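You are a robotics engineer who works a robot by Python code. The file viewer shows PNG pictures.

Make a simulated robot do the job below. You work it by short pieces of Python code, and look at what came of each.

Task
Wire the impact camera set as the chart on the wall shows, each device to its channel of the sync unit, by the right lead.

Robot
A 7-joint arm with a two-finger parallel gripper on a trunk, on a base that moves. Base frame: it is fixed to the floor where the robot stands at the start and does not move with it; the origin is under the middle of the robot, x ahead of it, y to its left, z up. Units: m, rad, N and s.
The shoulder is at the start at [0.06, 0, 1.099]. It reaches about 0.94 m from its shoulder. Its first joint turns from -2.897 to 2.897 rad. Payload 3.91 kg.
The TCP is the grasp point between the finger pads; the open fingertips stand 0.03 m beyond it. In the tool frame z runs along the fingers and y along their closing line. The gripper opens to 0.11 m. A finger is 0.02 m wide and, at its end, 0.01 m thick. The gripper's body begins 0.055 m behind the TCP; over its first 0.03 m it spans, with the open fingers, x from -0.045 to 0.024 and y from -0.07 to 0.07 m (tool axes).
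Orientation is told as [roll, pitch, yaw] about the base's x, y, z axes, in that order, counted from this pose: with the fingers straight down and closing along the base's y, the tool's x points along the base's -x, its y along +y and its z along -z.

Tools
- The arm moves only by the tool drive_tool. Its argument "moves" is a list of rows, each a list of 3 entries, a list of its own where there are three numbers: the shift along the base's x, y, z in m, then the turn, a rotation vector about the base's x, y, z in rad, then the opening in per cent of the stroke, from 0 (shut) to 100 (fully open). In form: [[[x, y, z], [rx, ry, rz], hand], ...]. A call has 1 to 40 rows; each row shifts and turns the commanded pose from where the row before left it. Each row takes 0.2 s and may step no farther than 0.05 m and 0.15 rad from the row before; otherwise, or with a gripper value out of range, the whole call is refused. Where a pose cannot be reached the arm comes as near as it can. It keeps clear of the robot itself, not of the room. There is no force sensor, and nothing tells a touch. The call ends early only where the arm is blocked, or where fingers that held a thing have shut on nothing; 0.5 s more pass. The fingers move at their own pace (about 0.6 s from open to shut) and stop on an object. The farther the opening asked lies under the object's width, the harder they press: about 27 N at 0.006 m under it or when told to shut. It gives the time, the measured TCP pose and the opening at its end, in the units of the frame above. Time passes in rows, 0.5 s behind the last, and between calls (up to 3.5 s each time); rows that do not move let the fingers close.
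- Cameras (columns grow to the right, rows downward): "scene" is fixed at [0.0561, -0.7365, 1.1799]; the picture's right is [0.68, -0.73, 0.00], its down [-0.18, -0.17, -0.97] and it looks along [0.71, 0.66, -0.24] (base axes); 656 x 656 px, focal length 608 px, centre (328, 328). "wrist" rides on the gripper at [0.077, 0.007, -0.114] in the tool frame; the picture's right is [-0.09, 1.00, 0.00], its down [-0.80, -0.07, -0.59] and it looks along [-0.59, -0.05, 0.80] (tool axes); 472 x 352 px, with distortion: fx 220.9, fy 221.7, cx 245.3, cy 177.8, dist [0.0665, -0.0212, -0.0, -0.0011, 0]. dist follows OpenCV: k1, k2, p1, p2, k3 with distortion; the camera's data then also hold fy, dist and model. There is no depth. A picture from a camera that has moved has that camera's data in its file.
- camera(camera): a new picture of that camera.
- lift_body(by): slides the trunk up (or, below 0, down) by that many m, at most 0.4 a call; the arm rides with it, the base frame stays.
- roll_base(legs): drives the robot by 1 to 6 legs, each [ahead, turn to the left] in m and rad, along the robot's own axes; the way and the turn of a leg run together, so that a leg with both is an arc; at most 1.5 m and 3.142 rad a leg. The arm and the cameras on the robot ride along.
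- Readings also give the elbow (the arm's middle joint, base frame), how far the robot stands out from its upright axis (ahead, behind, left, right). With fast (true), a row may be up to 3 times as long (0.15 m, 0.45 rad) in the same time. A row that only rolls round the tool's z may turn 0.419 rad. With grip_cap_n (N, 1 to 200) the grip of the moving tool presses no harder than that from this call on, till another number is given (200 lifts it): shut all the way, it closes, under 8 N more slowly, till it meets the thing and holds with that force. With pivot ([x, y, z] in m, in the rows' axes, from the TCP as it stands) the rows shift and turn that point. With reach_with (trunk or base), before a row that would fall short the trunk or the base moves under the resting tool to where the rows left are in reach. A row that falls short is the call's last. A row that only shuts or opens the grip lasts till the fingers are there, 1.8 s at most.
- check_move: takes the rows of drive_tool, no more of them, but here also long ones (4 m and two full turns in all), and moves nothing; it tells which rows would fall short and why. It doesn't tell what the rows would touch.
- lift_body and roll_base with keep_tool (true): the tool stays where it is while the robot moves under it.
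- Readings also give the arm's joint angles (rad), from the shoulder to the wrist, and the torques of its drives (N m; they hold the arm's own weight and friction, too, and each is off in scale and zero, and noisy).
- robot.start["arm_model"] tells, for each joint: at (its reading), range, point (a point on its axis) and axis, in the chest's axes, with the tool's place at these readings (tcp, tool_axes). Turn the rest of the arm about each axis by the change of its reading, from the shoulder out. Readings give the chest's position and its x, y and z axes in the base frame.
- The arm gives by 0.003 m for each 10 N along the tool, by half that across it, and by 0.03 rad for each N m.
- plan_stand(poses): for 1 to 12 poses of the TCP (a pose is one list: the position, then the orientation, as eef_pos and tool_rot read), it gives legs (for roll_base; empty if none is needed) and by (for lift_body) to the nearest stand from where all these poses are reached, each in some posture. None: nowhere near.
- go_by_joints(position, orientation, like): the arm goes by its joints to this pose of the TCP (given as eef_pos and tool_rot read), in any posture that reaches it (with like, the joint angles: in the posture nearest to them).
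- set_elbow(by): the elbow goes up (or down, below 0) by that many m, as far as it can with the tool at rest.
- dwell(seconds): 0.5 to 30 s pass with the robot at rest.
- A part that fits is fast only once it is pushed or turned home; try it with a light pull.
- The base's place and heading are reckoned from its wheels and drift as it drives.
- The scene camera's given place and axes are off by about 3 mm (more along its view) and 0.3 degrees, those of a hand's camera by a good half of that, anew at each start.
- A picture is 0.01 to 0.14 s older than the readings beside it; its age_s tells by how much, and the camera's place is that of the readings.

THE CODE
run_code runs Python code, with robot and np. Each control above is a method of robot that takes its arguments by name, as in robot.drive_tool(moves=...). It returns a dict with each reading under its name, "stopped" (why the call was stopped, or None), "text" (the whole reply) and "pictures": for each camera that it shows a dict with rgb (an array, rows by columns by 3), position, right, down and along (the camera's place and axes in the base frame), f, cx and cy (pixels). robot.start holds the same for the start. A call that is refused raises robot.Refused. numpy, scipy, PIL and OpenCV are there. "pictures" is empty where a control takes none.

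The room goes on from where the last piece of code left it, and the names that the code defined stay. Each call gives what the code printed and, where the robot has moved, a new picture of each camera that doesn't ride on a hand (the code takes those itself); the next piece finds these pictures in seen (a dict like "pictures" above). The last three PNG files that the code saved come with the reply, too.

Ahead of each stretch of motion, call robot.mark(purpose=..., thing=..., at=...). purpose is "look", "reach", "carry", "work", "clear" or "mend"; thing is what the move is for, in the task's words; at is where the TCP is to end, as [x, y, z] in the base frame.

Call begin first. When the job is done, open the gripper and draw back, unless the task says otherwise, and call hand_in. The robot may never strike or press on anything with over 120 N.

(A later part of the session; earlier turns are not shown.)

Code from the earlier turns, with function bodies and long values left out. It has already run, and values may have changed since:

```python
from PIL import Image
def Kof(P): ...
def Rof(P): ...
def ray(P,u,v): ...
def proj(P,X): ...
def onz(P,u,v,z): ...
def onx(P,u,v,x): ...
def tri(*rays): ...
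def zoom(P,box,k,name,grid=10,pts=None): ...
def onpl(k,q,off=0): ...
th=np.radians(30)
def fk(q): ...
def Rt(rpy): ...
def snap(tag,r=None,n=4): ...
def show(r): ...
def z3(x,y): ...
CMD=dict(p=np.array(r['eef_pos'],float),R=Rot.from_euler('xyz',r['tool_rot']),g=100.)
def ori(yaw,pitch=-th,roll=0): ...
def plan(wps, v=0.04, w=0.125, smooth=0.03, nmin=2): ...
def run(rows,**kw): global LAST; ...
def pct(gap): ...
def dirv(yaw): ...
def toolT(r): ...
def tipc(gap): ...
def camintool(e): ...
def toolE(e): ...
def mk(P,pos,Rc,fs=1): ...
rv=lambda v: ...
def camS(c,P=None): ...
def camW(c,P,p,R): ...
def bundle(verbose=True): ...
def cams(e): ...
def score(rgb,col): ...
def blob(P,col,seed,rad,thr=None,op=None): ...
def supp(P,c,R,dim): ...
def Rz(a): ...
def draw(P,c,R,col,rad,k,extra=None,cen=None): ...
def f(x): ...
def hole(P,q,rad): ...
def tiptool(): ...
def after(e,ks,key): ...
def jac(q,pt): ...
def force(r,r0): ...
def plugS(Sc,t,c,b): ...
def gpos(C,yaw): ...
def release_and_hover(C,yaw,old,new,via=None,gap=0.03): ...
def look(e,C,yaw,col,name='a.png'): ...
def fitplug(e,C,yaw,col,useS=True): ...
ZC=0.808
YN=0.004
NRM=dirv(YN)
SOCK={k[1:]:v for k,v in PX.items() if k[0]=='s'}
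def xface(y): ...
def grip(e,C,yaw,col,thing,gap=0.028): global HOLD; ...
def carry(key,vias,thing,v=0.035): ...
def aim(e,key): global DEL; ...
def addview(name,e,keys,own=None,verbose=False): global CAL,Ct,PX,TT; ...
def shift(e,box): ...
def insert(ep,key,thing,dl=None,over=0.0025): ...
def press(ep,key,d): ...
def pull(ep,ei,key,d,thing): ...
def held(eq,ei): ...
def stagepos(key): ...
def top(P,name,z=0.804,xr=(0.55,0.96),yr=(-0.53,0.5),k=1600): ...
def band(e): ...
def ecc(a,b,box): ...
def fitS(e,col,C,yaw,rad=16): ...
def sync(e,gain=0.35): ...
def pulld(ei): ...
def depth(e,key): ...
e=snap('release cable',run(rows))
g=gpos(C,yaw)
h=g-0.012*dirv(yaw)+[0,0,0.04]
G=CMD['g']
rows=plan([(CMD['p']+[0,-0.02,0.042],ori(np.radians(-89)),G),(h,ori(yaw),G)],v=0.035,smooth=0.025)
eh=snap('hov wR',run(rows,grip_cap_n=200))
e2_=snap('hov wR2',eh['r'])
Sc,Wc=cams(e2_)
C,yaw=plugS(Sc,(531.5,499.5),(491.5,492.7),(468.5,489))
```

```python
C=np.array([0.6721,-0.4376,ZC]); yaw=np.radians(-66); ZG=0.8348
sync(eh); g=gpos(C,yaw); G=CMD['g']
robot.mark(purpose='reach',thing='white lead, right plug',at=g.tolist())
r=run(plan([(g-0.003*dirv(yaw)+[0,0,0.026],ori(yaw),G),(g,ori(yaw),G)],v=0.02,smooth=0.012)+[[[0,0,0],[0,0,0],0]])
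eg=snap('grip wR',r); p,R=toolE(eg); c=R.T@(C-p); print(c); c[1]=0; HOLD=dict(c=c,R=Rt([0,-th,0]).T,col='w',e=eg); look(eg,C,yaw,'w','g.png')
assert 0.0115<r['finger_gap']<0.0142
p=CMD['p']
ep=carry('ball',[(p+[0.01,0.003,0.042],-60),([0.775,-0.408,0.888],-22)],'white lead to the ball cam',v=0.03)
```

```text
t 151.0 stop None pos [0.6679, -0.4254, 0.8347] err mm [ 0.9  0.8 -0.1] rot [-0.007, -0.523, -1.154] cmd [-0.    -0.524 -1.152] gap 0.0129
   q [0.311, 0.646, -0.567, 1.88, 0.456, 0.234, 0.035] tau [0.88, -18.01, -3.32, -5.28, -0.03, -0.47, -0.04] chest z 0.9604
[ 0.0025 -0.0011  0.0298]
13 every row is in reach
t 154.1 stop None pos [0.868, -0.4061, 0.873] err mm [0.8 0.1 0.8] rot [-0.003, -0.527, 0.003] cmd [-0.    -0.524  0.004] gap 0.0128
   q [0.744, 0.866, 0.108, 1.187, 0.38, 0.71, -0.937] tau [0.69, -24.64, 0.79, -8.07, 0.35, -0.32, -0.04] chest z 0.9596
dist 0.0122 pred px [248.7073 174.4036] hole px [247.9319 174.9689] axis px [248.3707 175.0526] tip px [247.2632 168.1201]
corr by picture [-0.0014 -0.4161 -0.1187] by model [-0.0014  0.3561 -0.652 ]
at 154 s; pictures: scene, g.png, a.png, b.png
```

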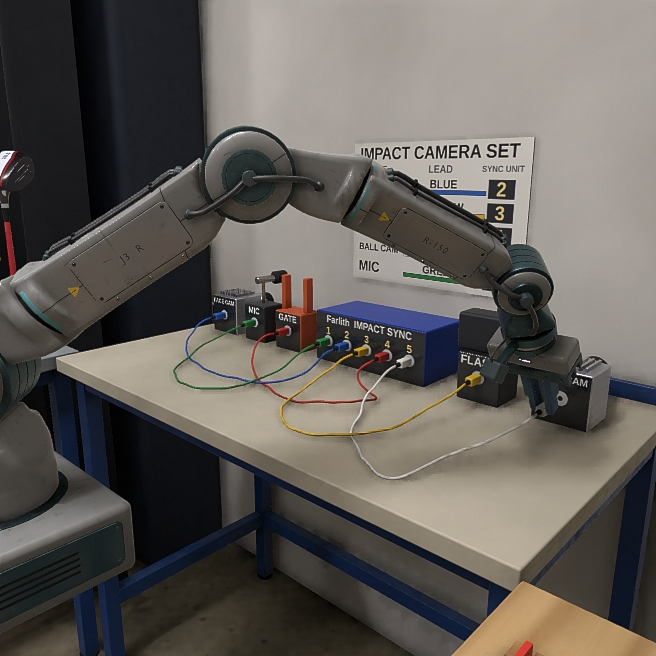

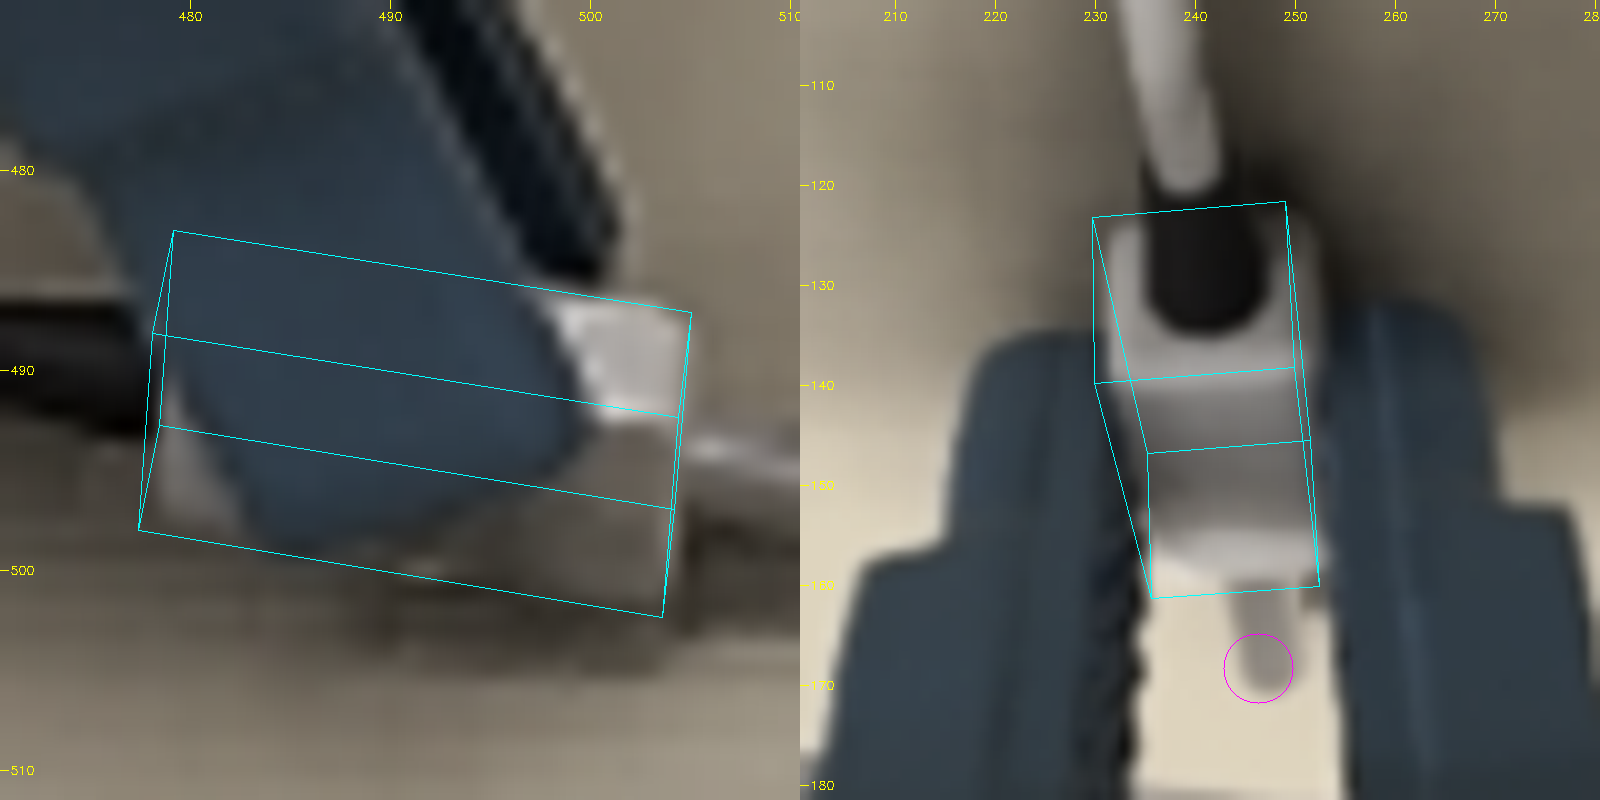

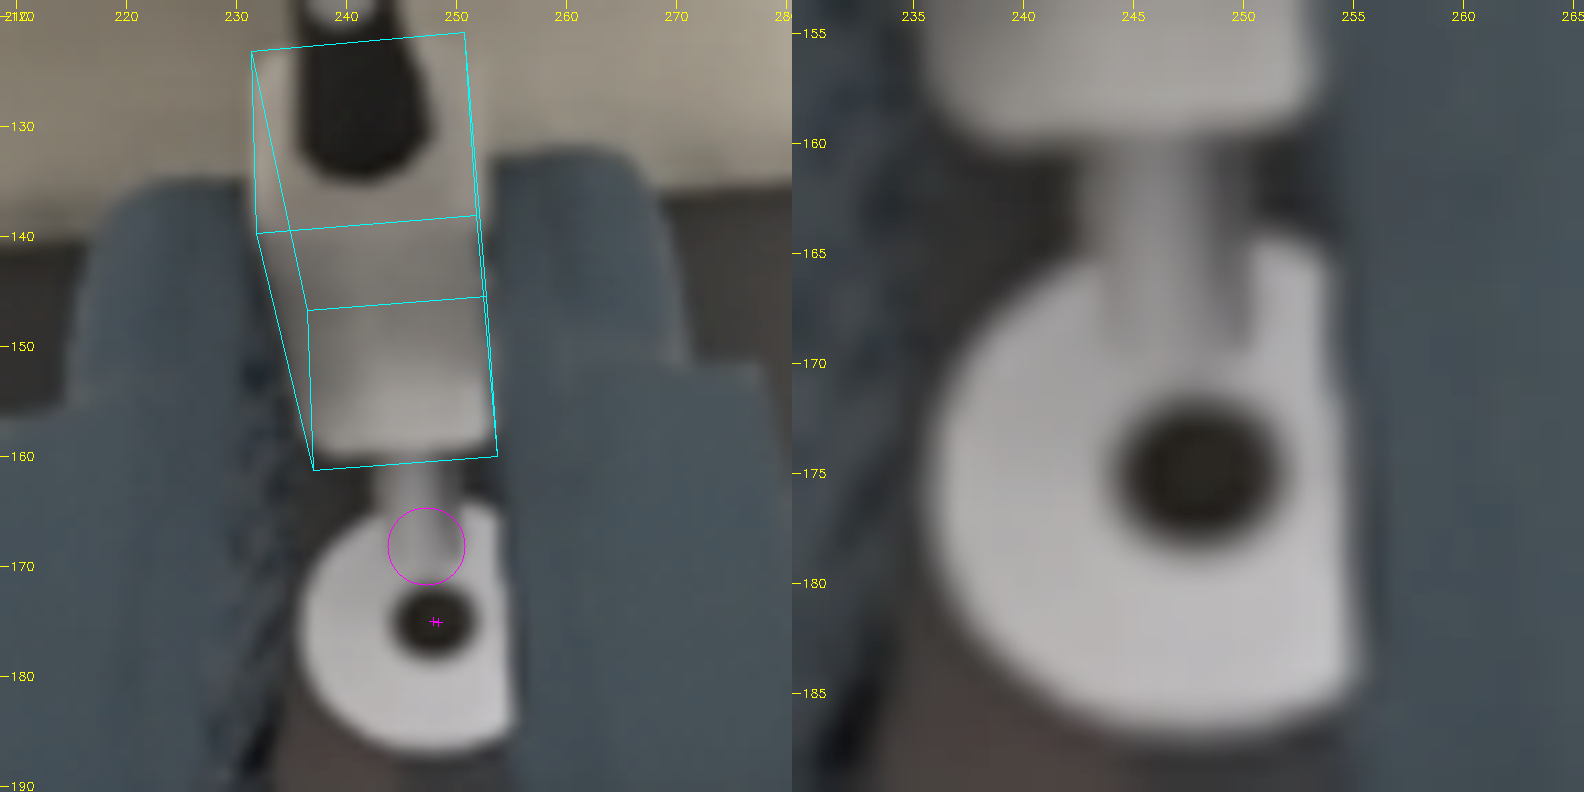

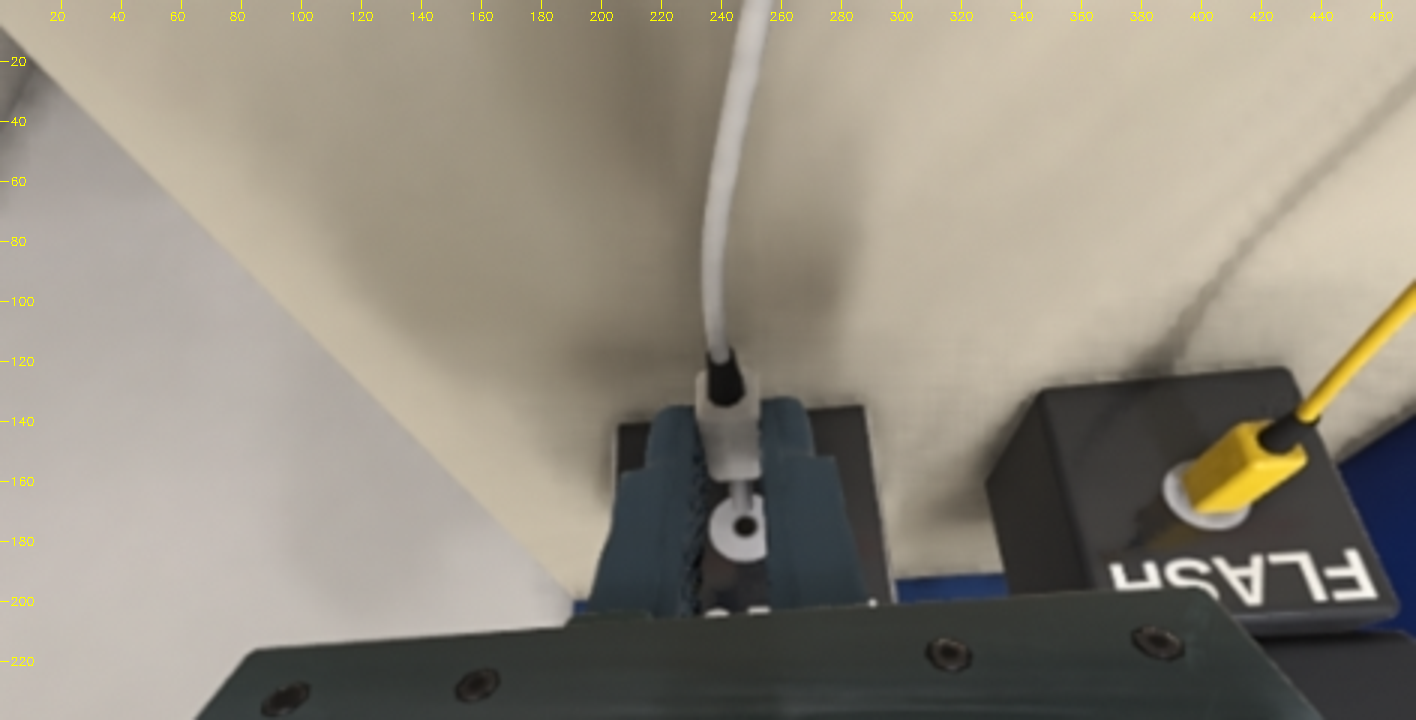

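```python
ei=insert(ep,'ball','white plug into the ball cam',dl=[0,-0.0003,0],over=0.006)
print(band(ei))
if depth(ei,'ball')<0.002 and ei['F'][0]>8:
    eq=pull(ep,ei,'ball',pulld(ei)+0.0003,'white plug in the ball cam'); print(held(eq,ei),band(eq))
```

```text
t 157.1 stop None pos [0.9108, -0.4067, 0.8732] err mm [-4.5 -0.4  1. ] rot [-0.005, -0.521, 0.005] cmd [-0.    -0.524  0.004] gap 0.0128
   q [0.672, 0.981, 0.066, 0.955, 0.346, 0.813, -0.841] tau [-2.81, -24.99, 2.38, -9.9, 1.03, -1.85, 0.02] chest z 0.9589
F [ 9.8 -1.7 -1.7]
tool [ 0.9108 -0.4066  0.8733] plug face to socket mm [-0.6  0.7 -1. ]
(np.float64(159.14), np.float64(165.44), np.float64(6.3))
t 157.9 stop None pos [0.9105, -0.4063, 0.8727] err mm [2.4 0.  0.5] rot [-0.009, -0.536, 0.001] cmd [-0.    -0.524  0.004] gap 0.0128
   q [0.677, 0.965, 0.073, 0.988, 0.353, 0.78, -0.852] tau [-0.88, -23.48, 1.22, -6.2, 0.23, 0.75, -0.03] chest z 0.9586
F [-2.8  3.4 -1.4] moved mm [ 0.1  0.8 -0.5]
tool [ 0.9109 -0.4058  0.8728] plug face to socket mm [-1.   0.2 -0.9]
True (np.float64(158.94), np.float64(165.6), np.float64(6.66))
at 158 s; pictures: scene, b.png, a.png
```

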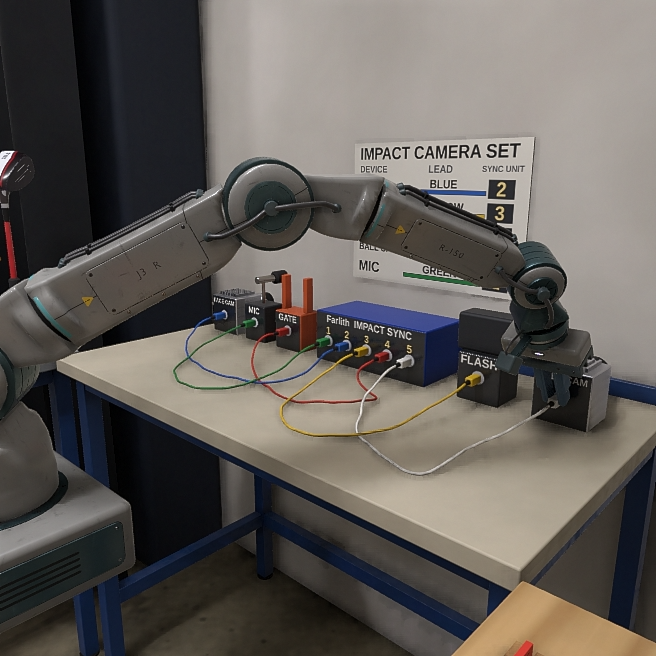

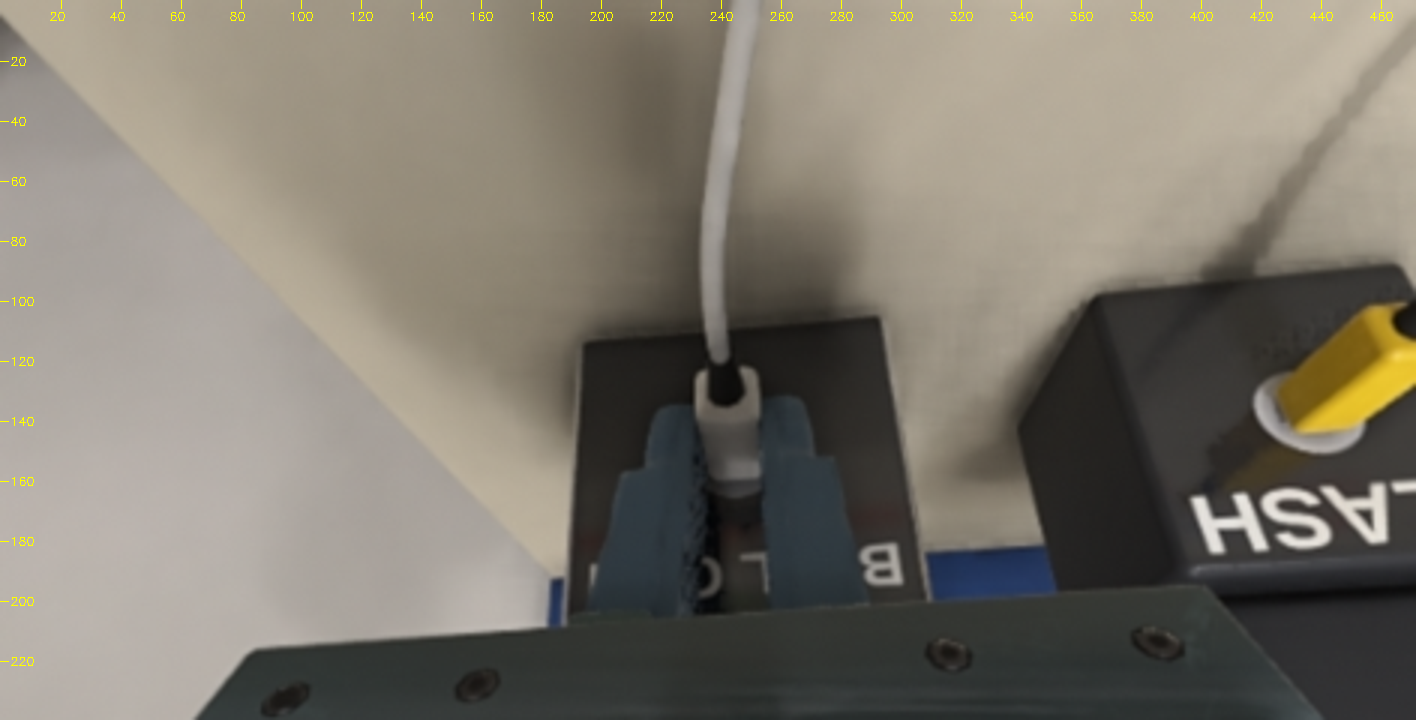

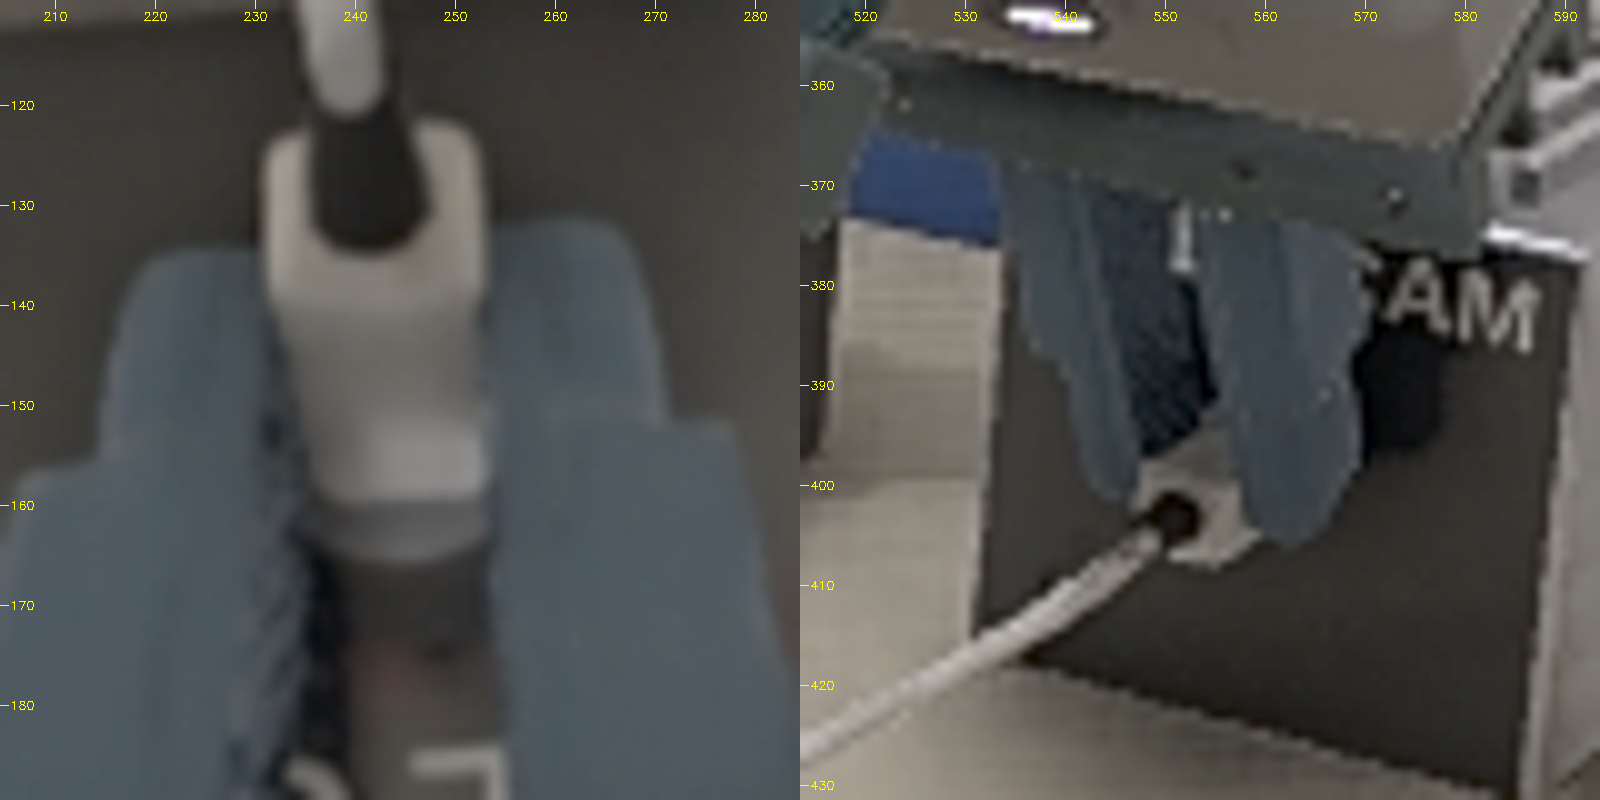

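```python
robot.mark(purpose='clear',thing='white plug in the ball cam',at=[0.70,-0.33,1.05])
rows=[[(NRM*0.0015).tolist(),[0,0,0],pct(0.03)],[[0,0,0],[0,0,0],pct(0.03)]]
g0=CMD['g']; CMD['g']=pct(0.03)
rows+=plan([(CMD['p']+[-0.03,0,0.04],CMD['R'],pct(0.035)),([0.70,-0.33,1.05],CMD['R'],100)],smooth=0.02)
t=robot.check_move(moves=rows)['text']; print(t); assert t.startswith('every row')
ef=snap('final',run(rows)); Sc,Wc=cams(ef)
cols={'face':'b','mic':'g','gate':'r','flash':'y','ball':'w','1':'g','2':'b','3':'y','4':'r','5':'w'}
t=[draw(Sc,SOCK[k]-NRM*.015,Rz(YN),c,16,10) for k,c in cols.items()]
Image.fromarray(np.vstack([np.hstack(t[:5]),np.hstack(t[5:])])).save('a.png')
zoom(Sc,(160,250,630,490),4,'b.png',0)
for k,b in {'face':(228,286,245,310),'mic':(252,268,282,303),'gate':(296,270,318,312),'sync':(412,335,456,388),'flash':(490,335,526,408),'ball':(570,350,612,434)}.items(): print(k,shift(ef,b))
```

```text
every row is in reach
t 160.7 stop None pos [0.702, -0.332, 1.0504] err mm [ 0.5 -2.   0.4] rot [-0.003, -0.528, -0.001] cmd [-0.    -0.524  0.004] gap 0.108
   q [0.888, 0.241, 0.124, 1.703, 0.44, 0.855, -1.007] tau [0.35, -13.93, 0.05, -8.52, 0.2, -0.17, 0.04] chest z 0.9586
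face [0.05 0.02]
mic [0.02 0.02]
gate [-0.    0.47]
sync [0.36 0.01]
flash [-0.03  0.47]
ball [ 0.49 -0.  ]
at 161 s; pictures: scene, a.png, b.png
```

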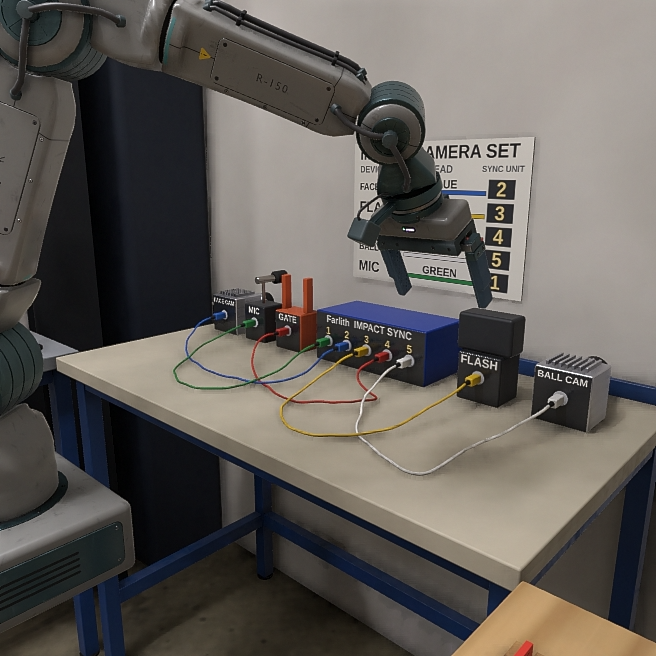

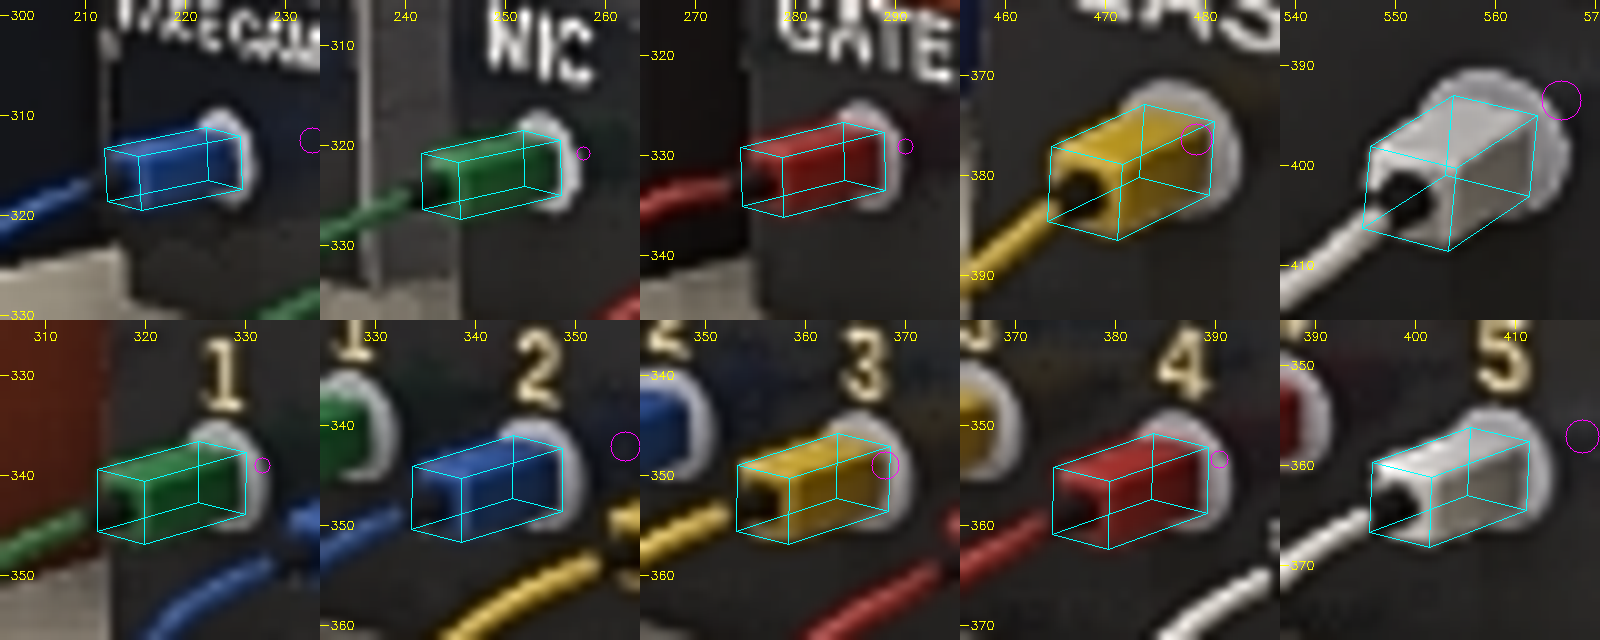

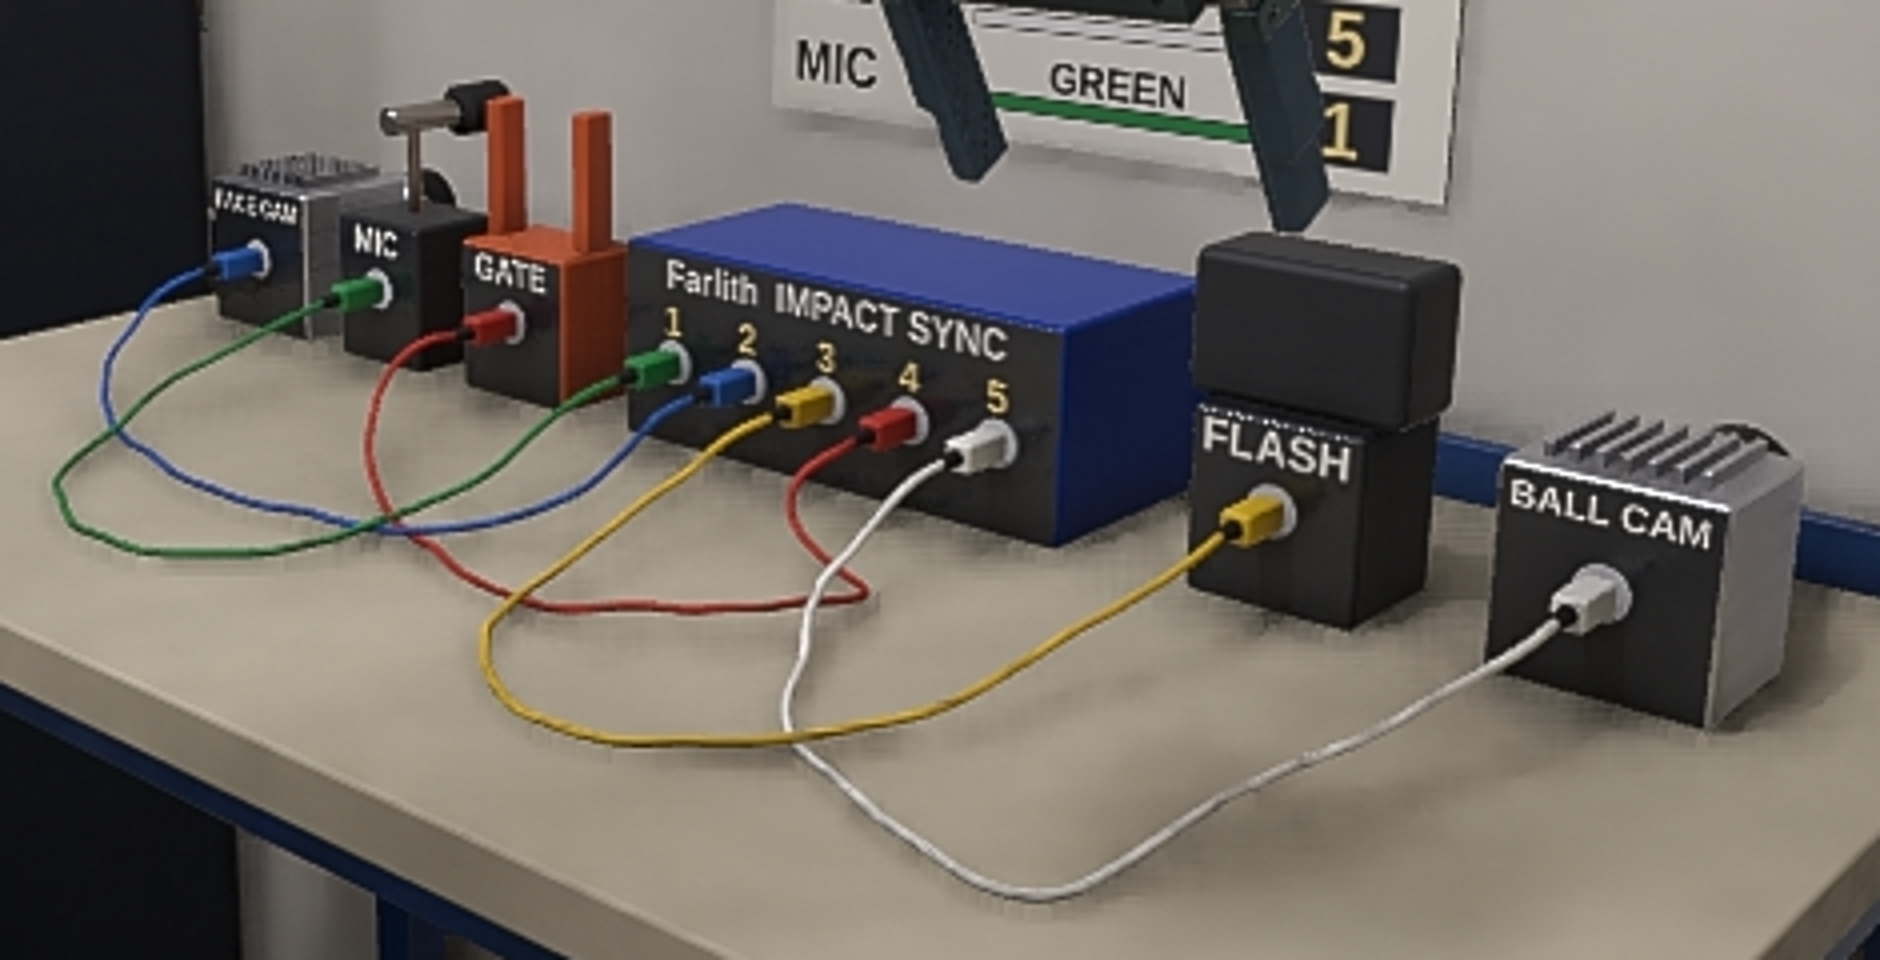

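Request:
hand_in()

```text
Handed in.
```

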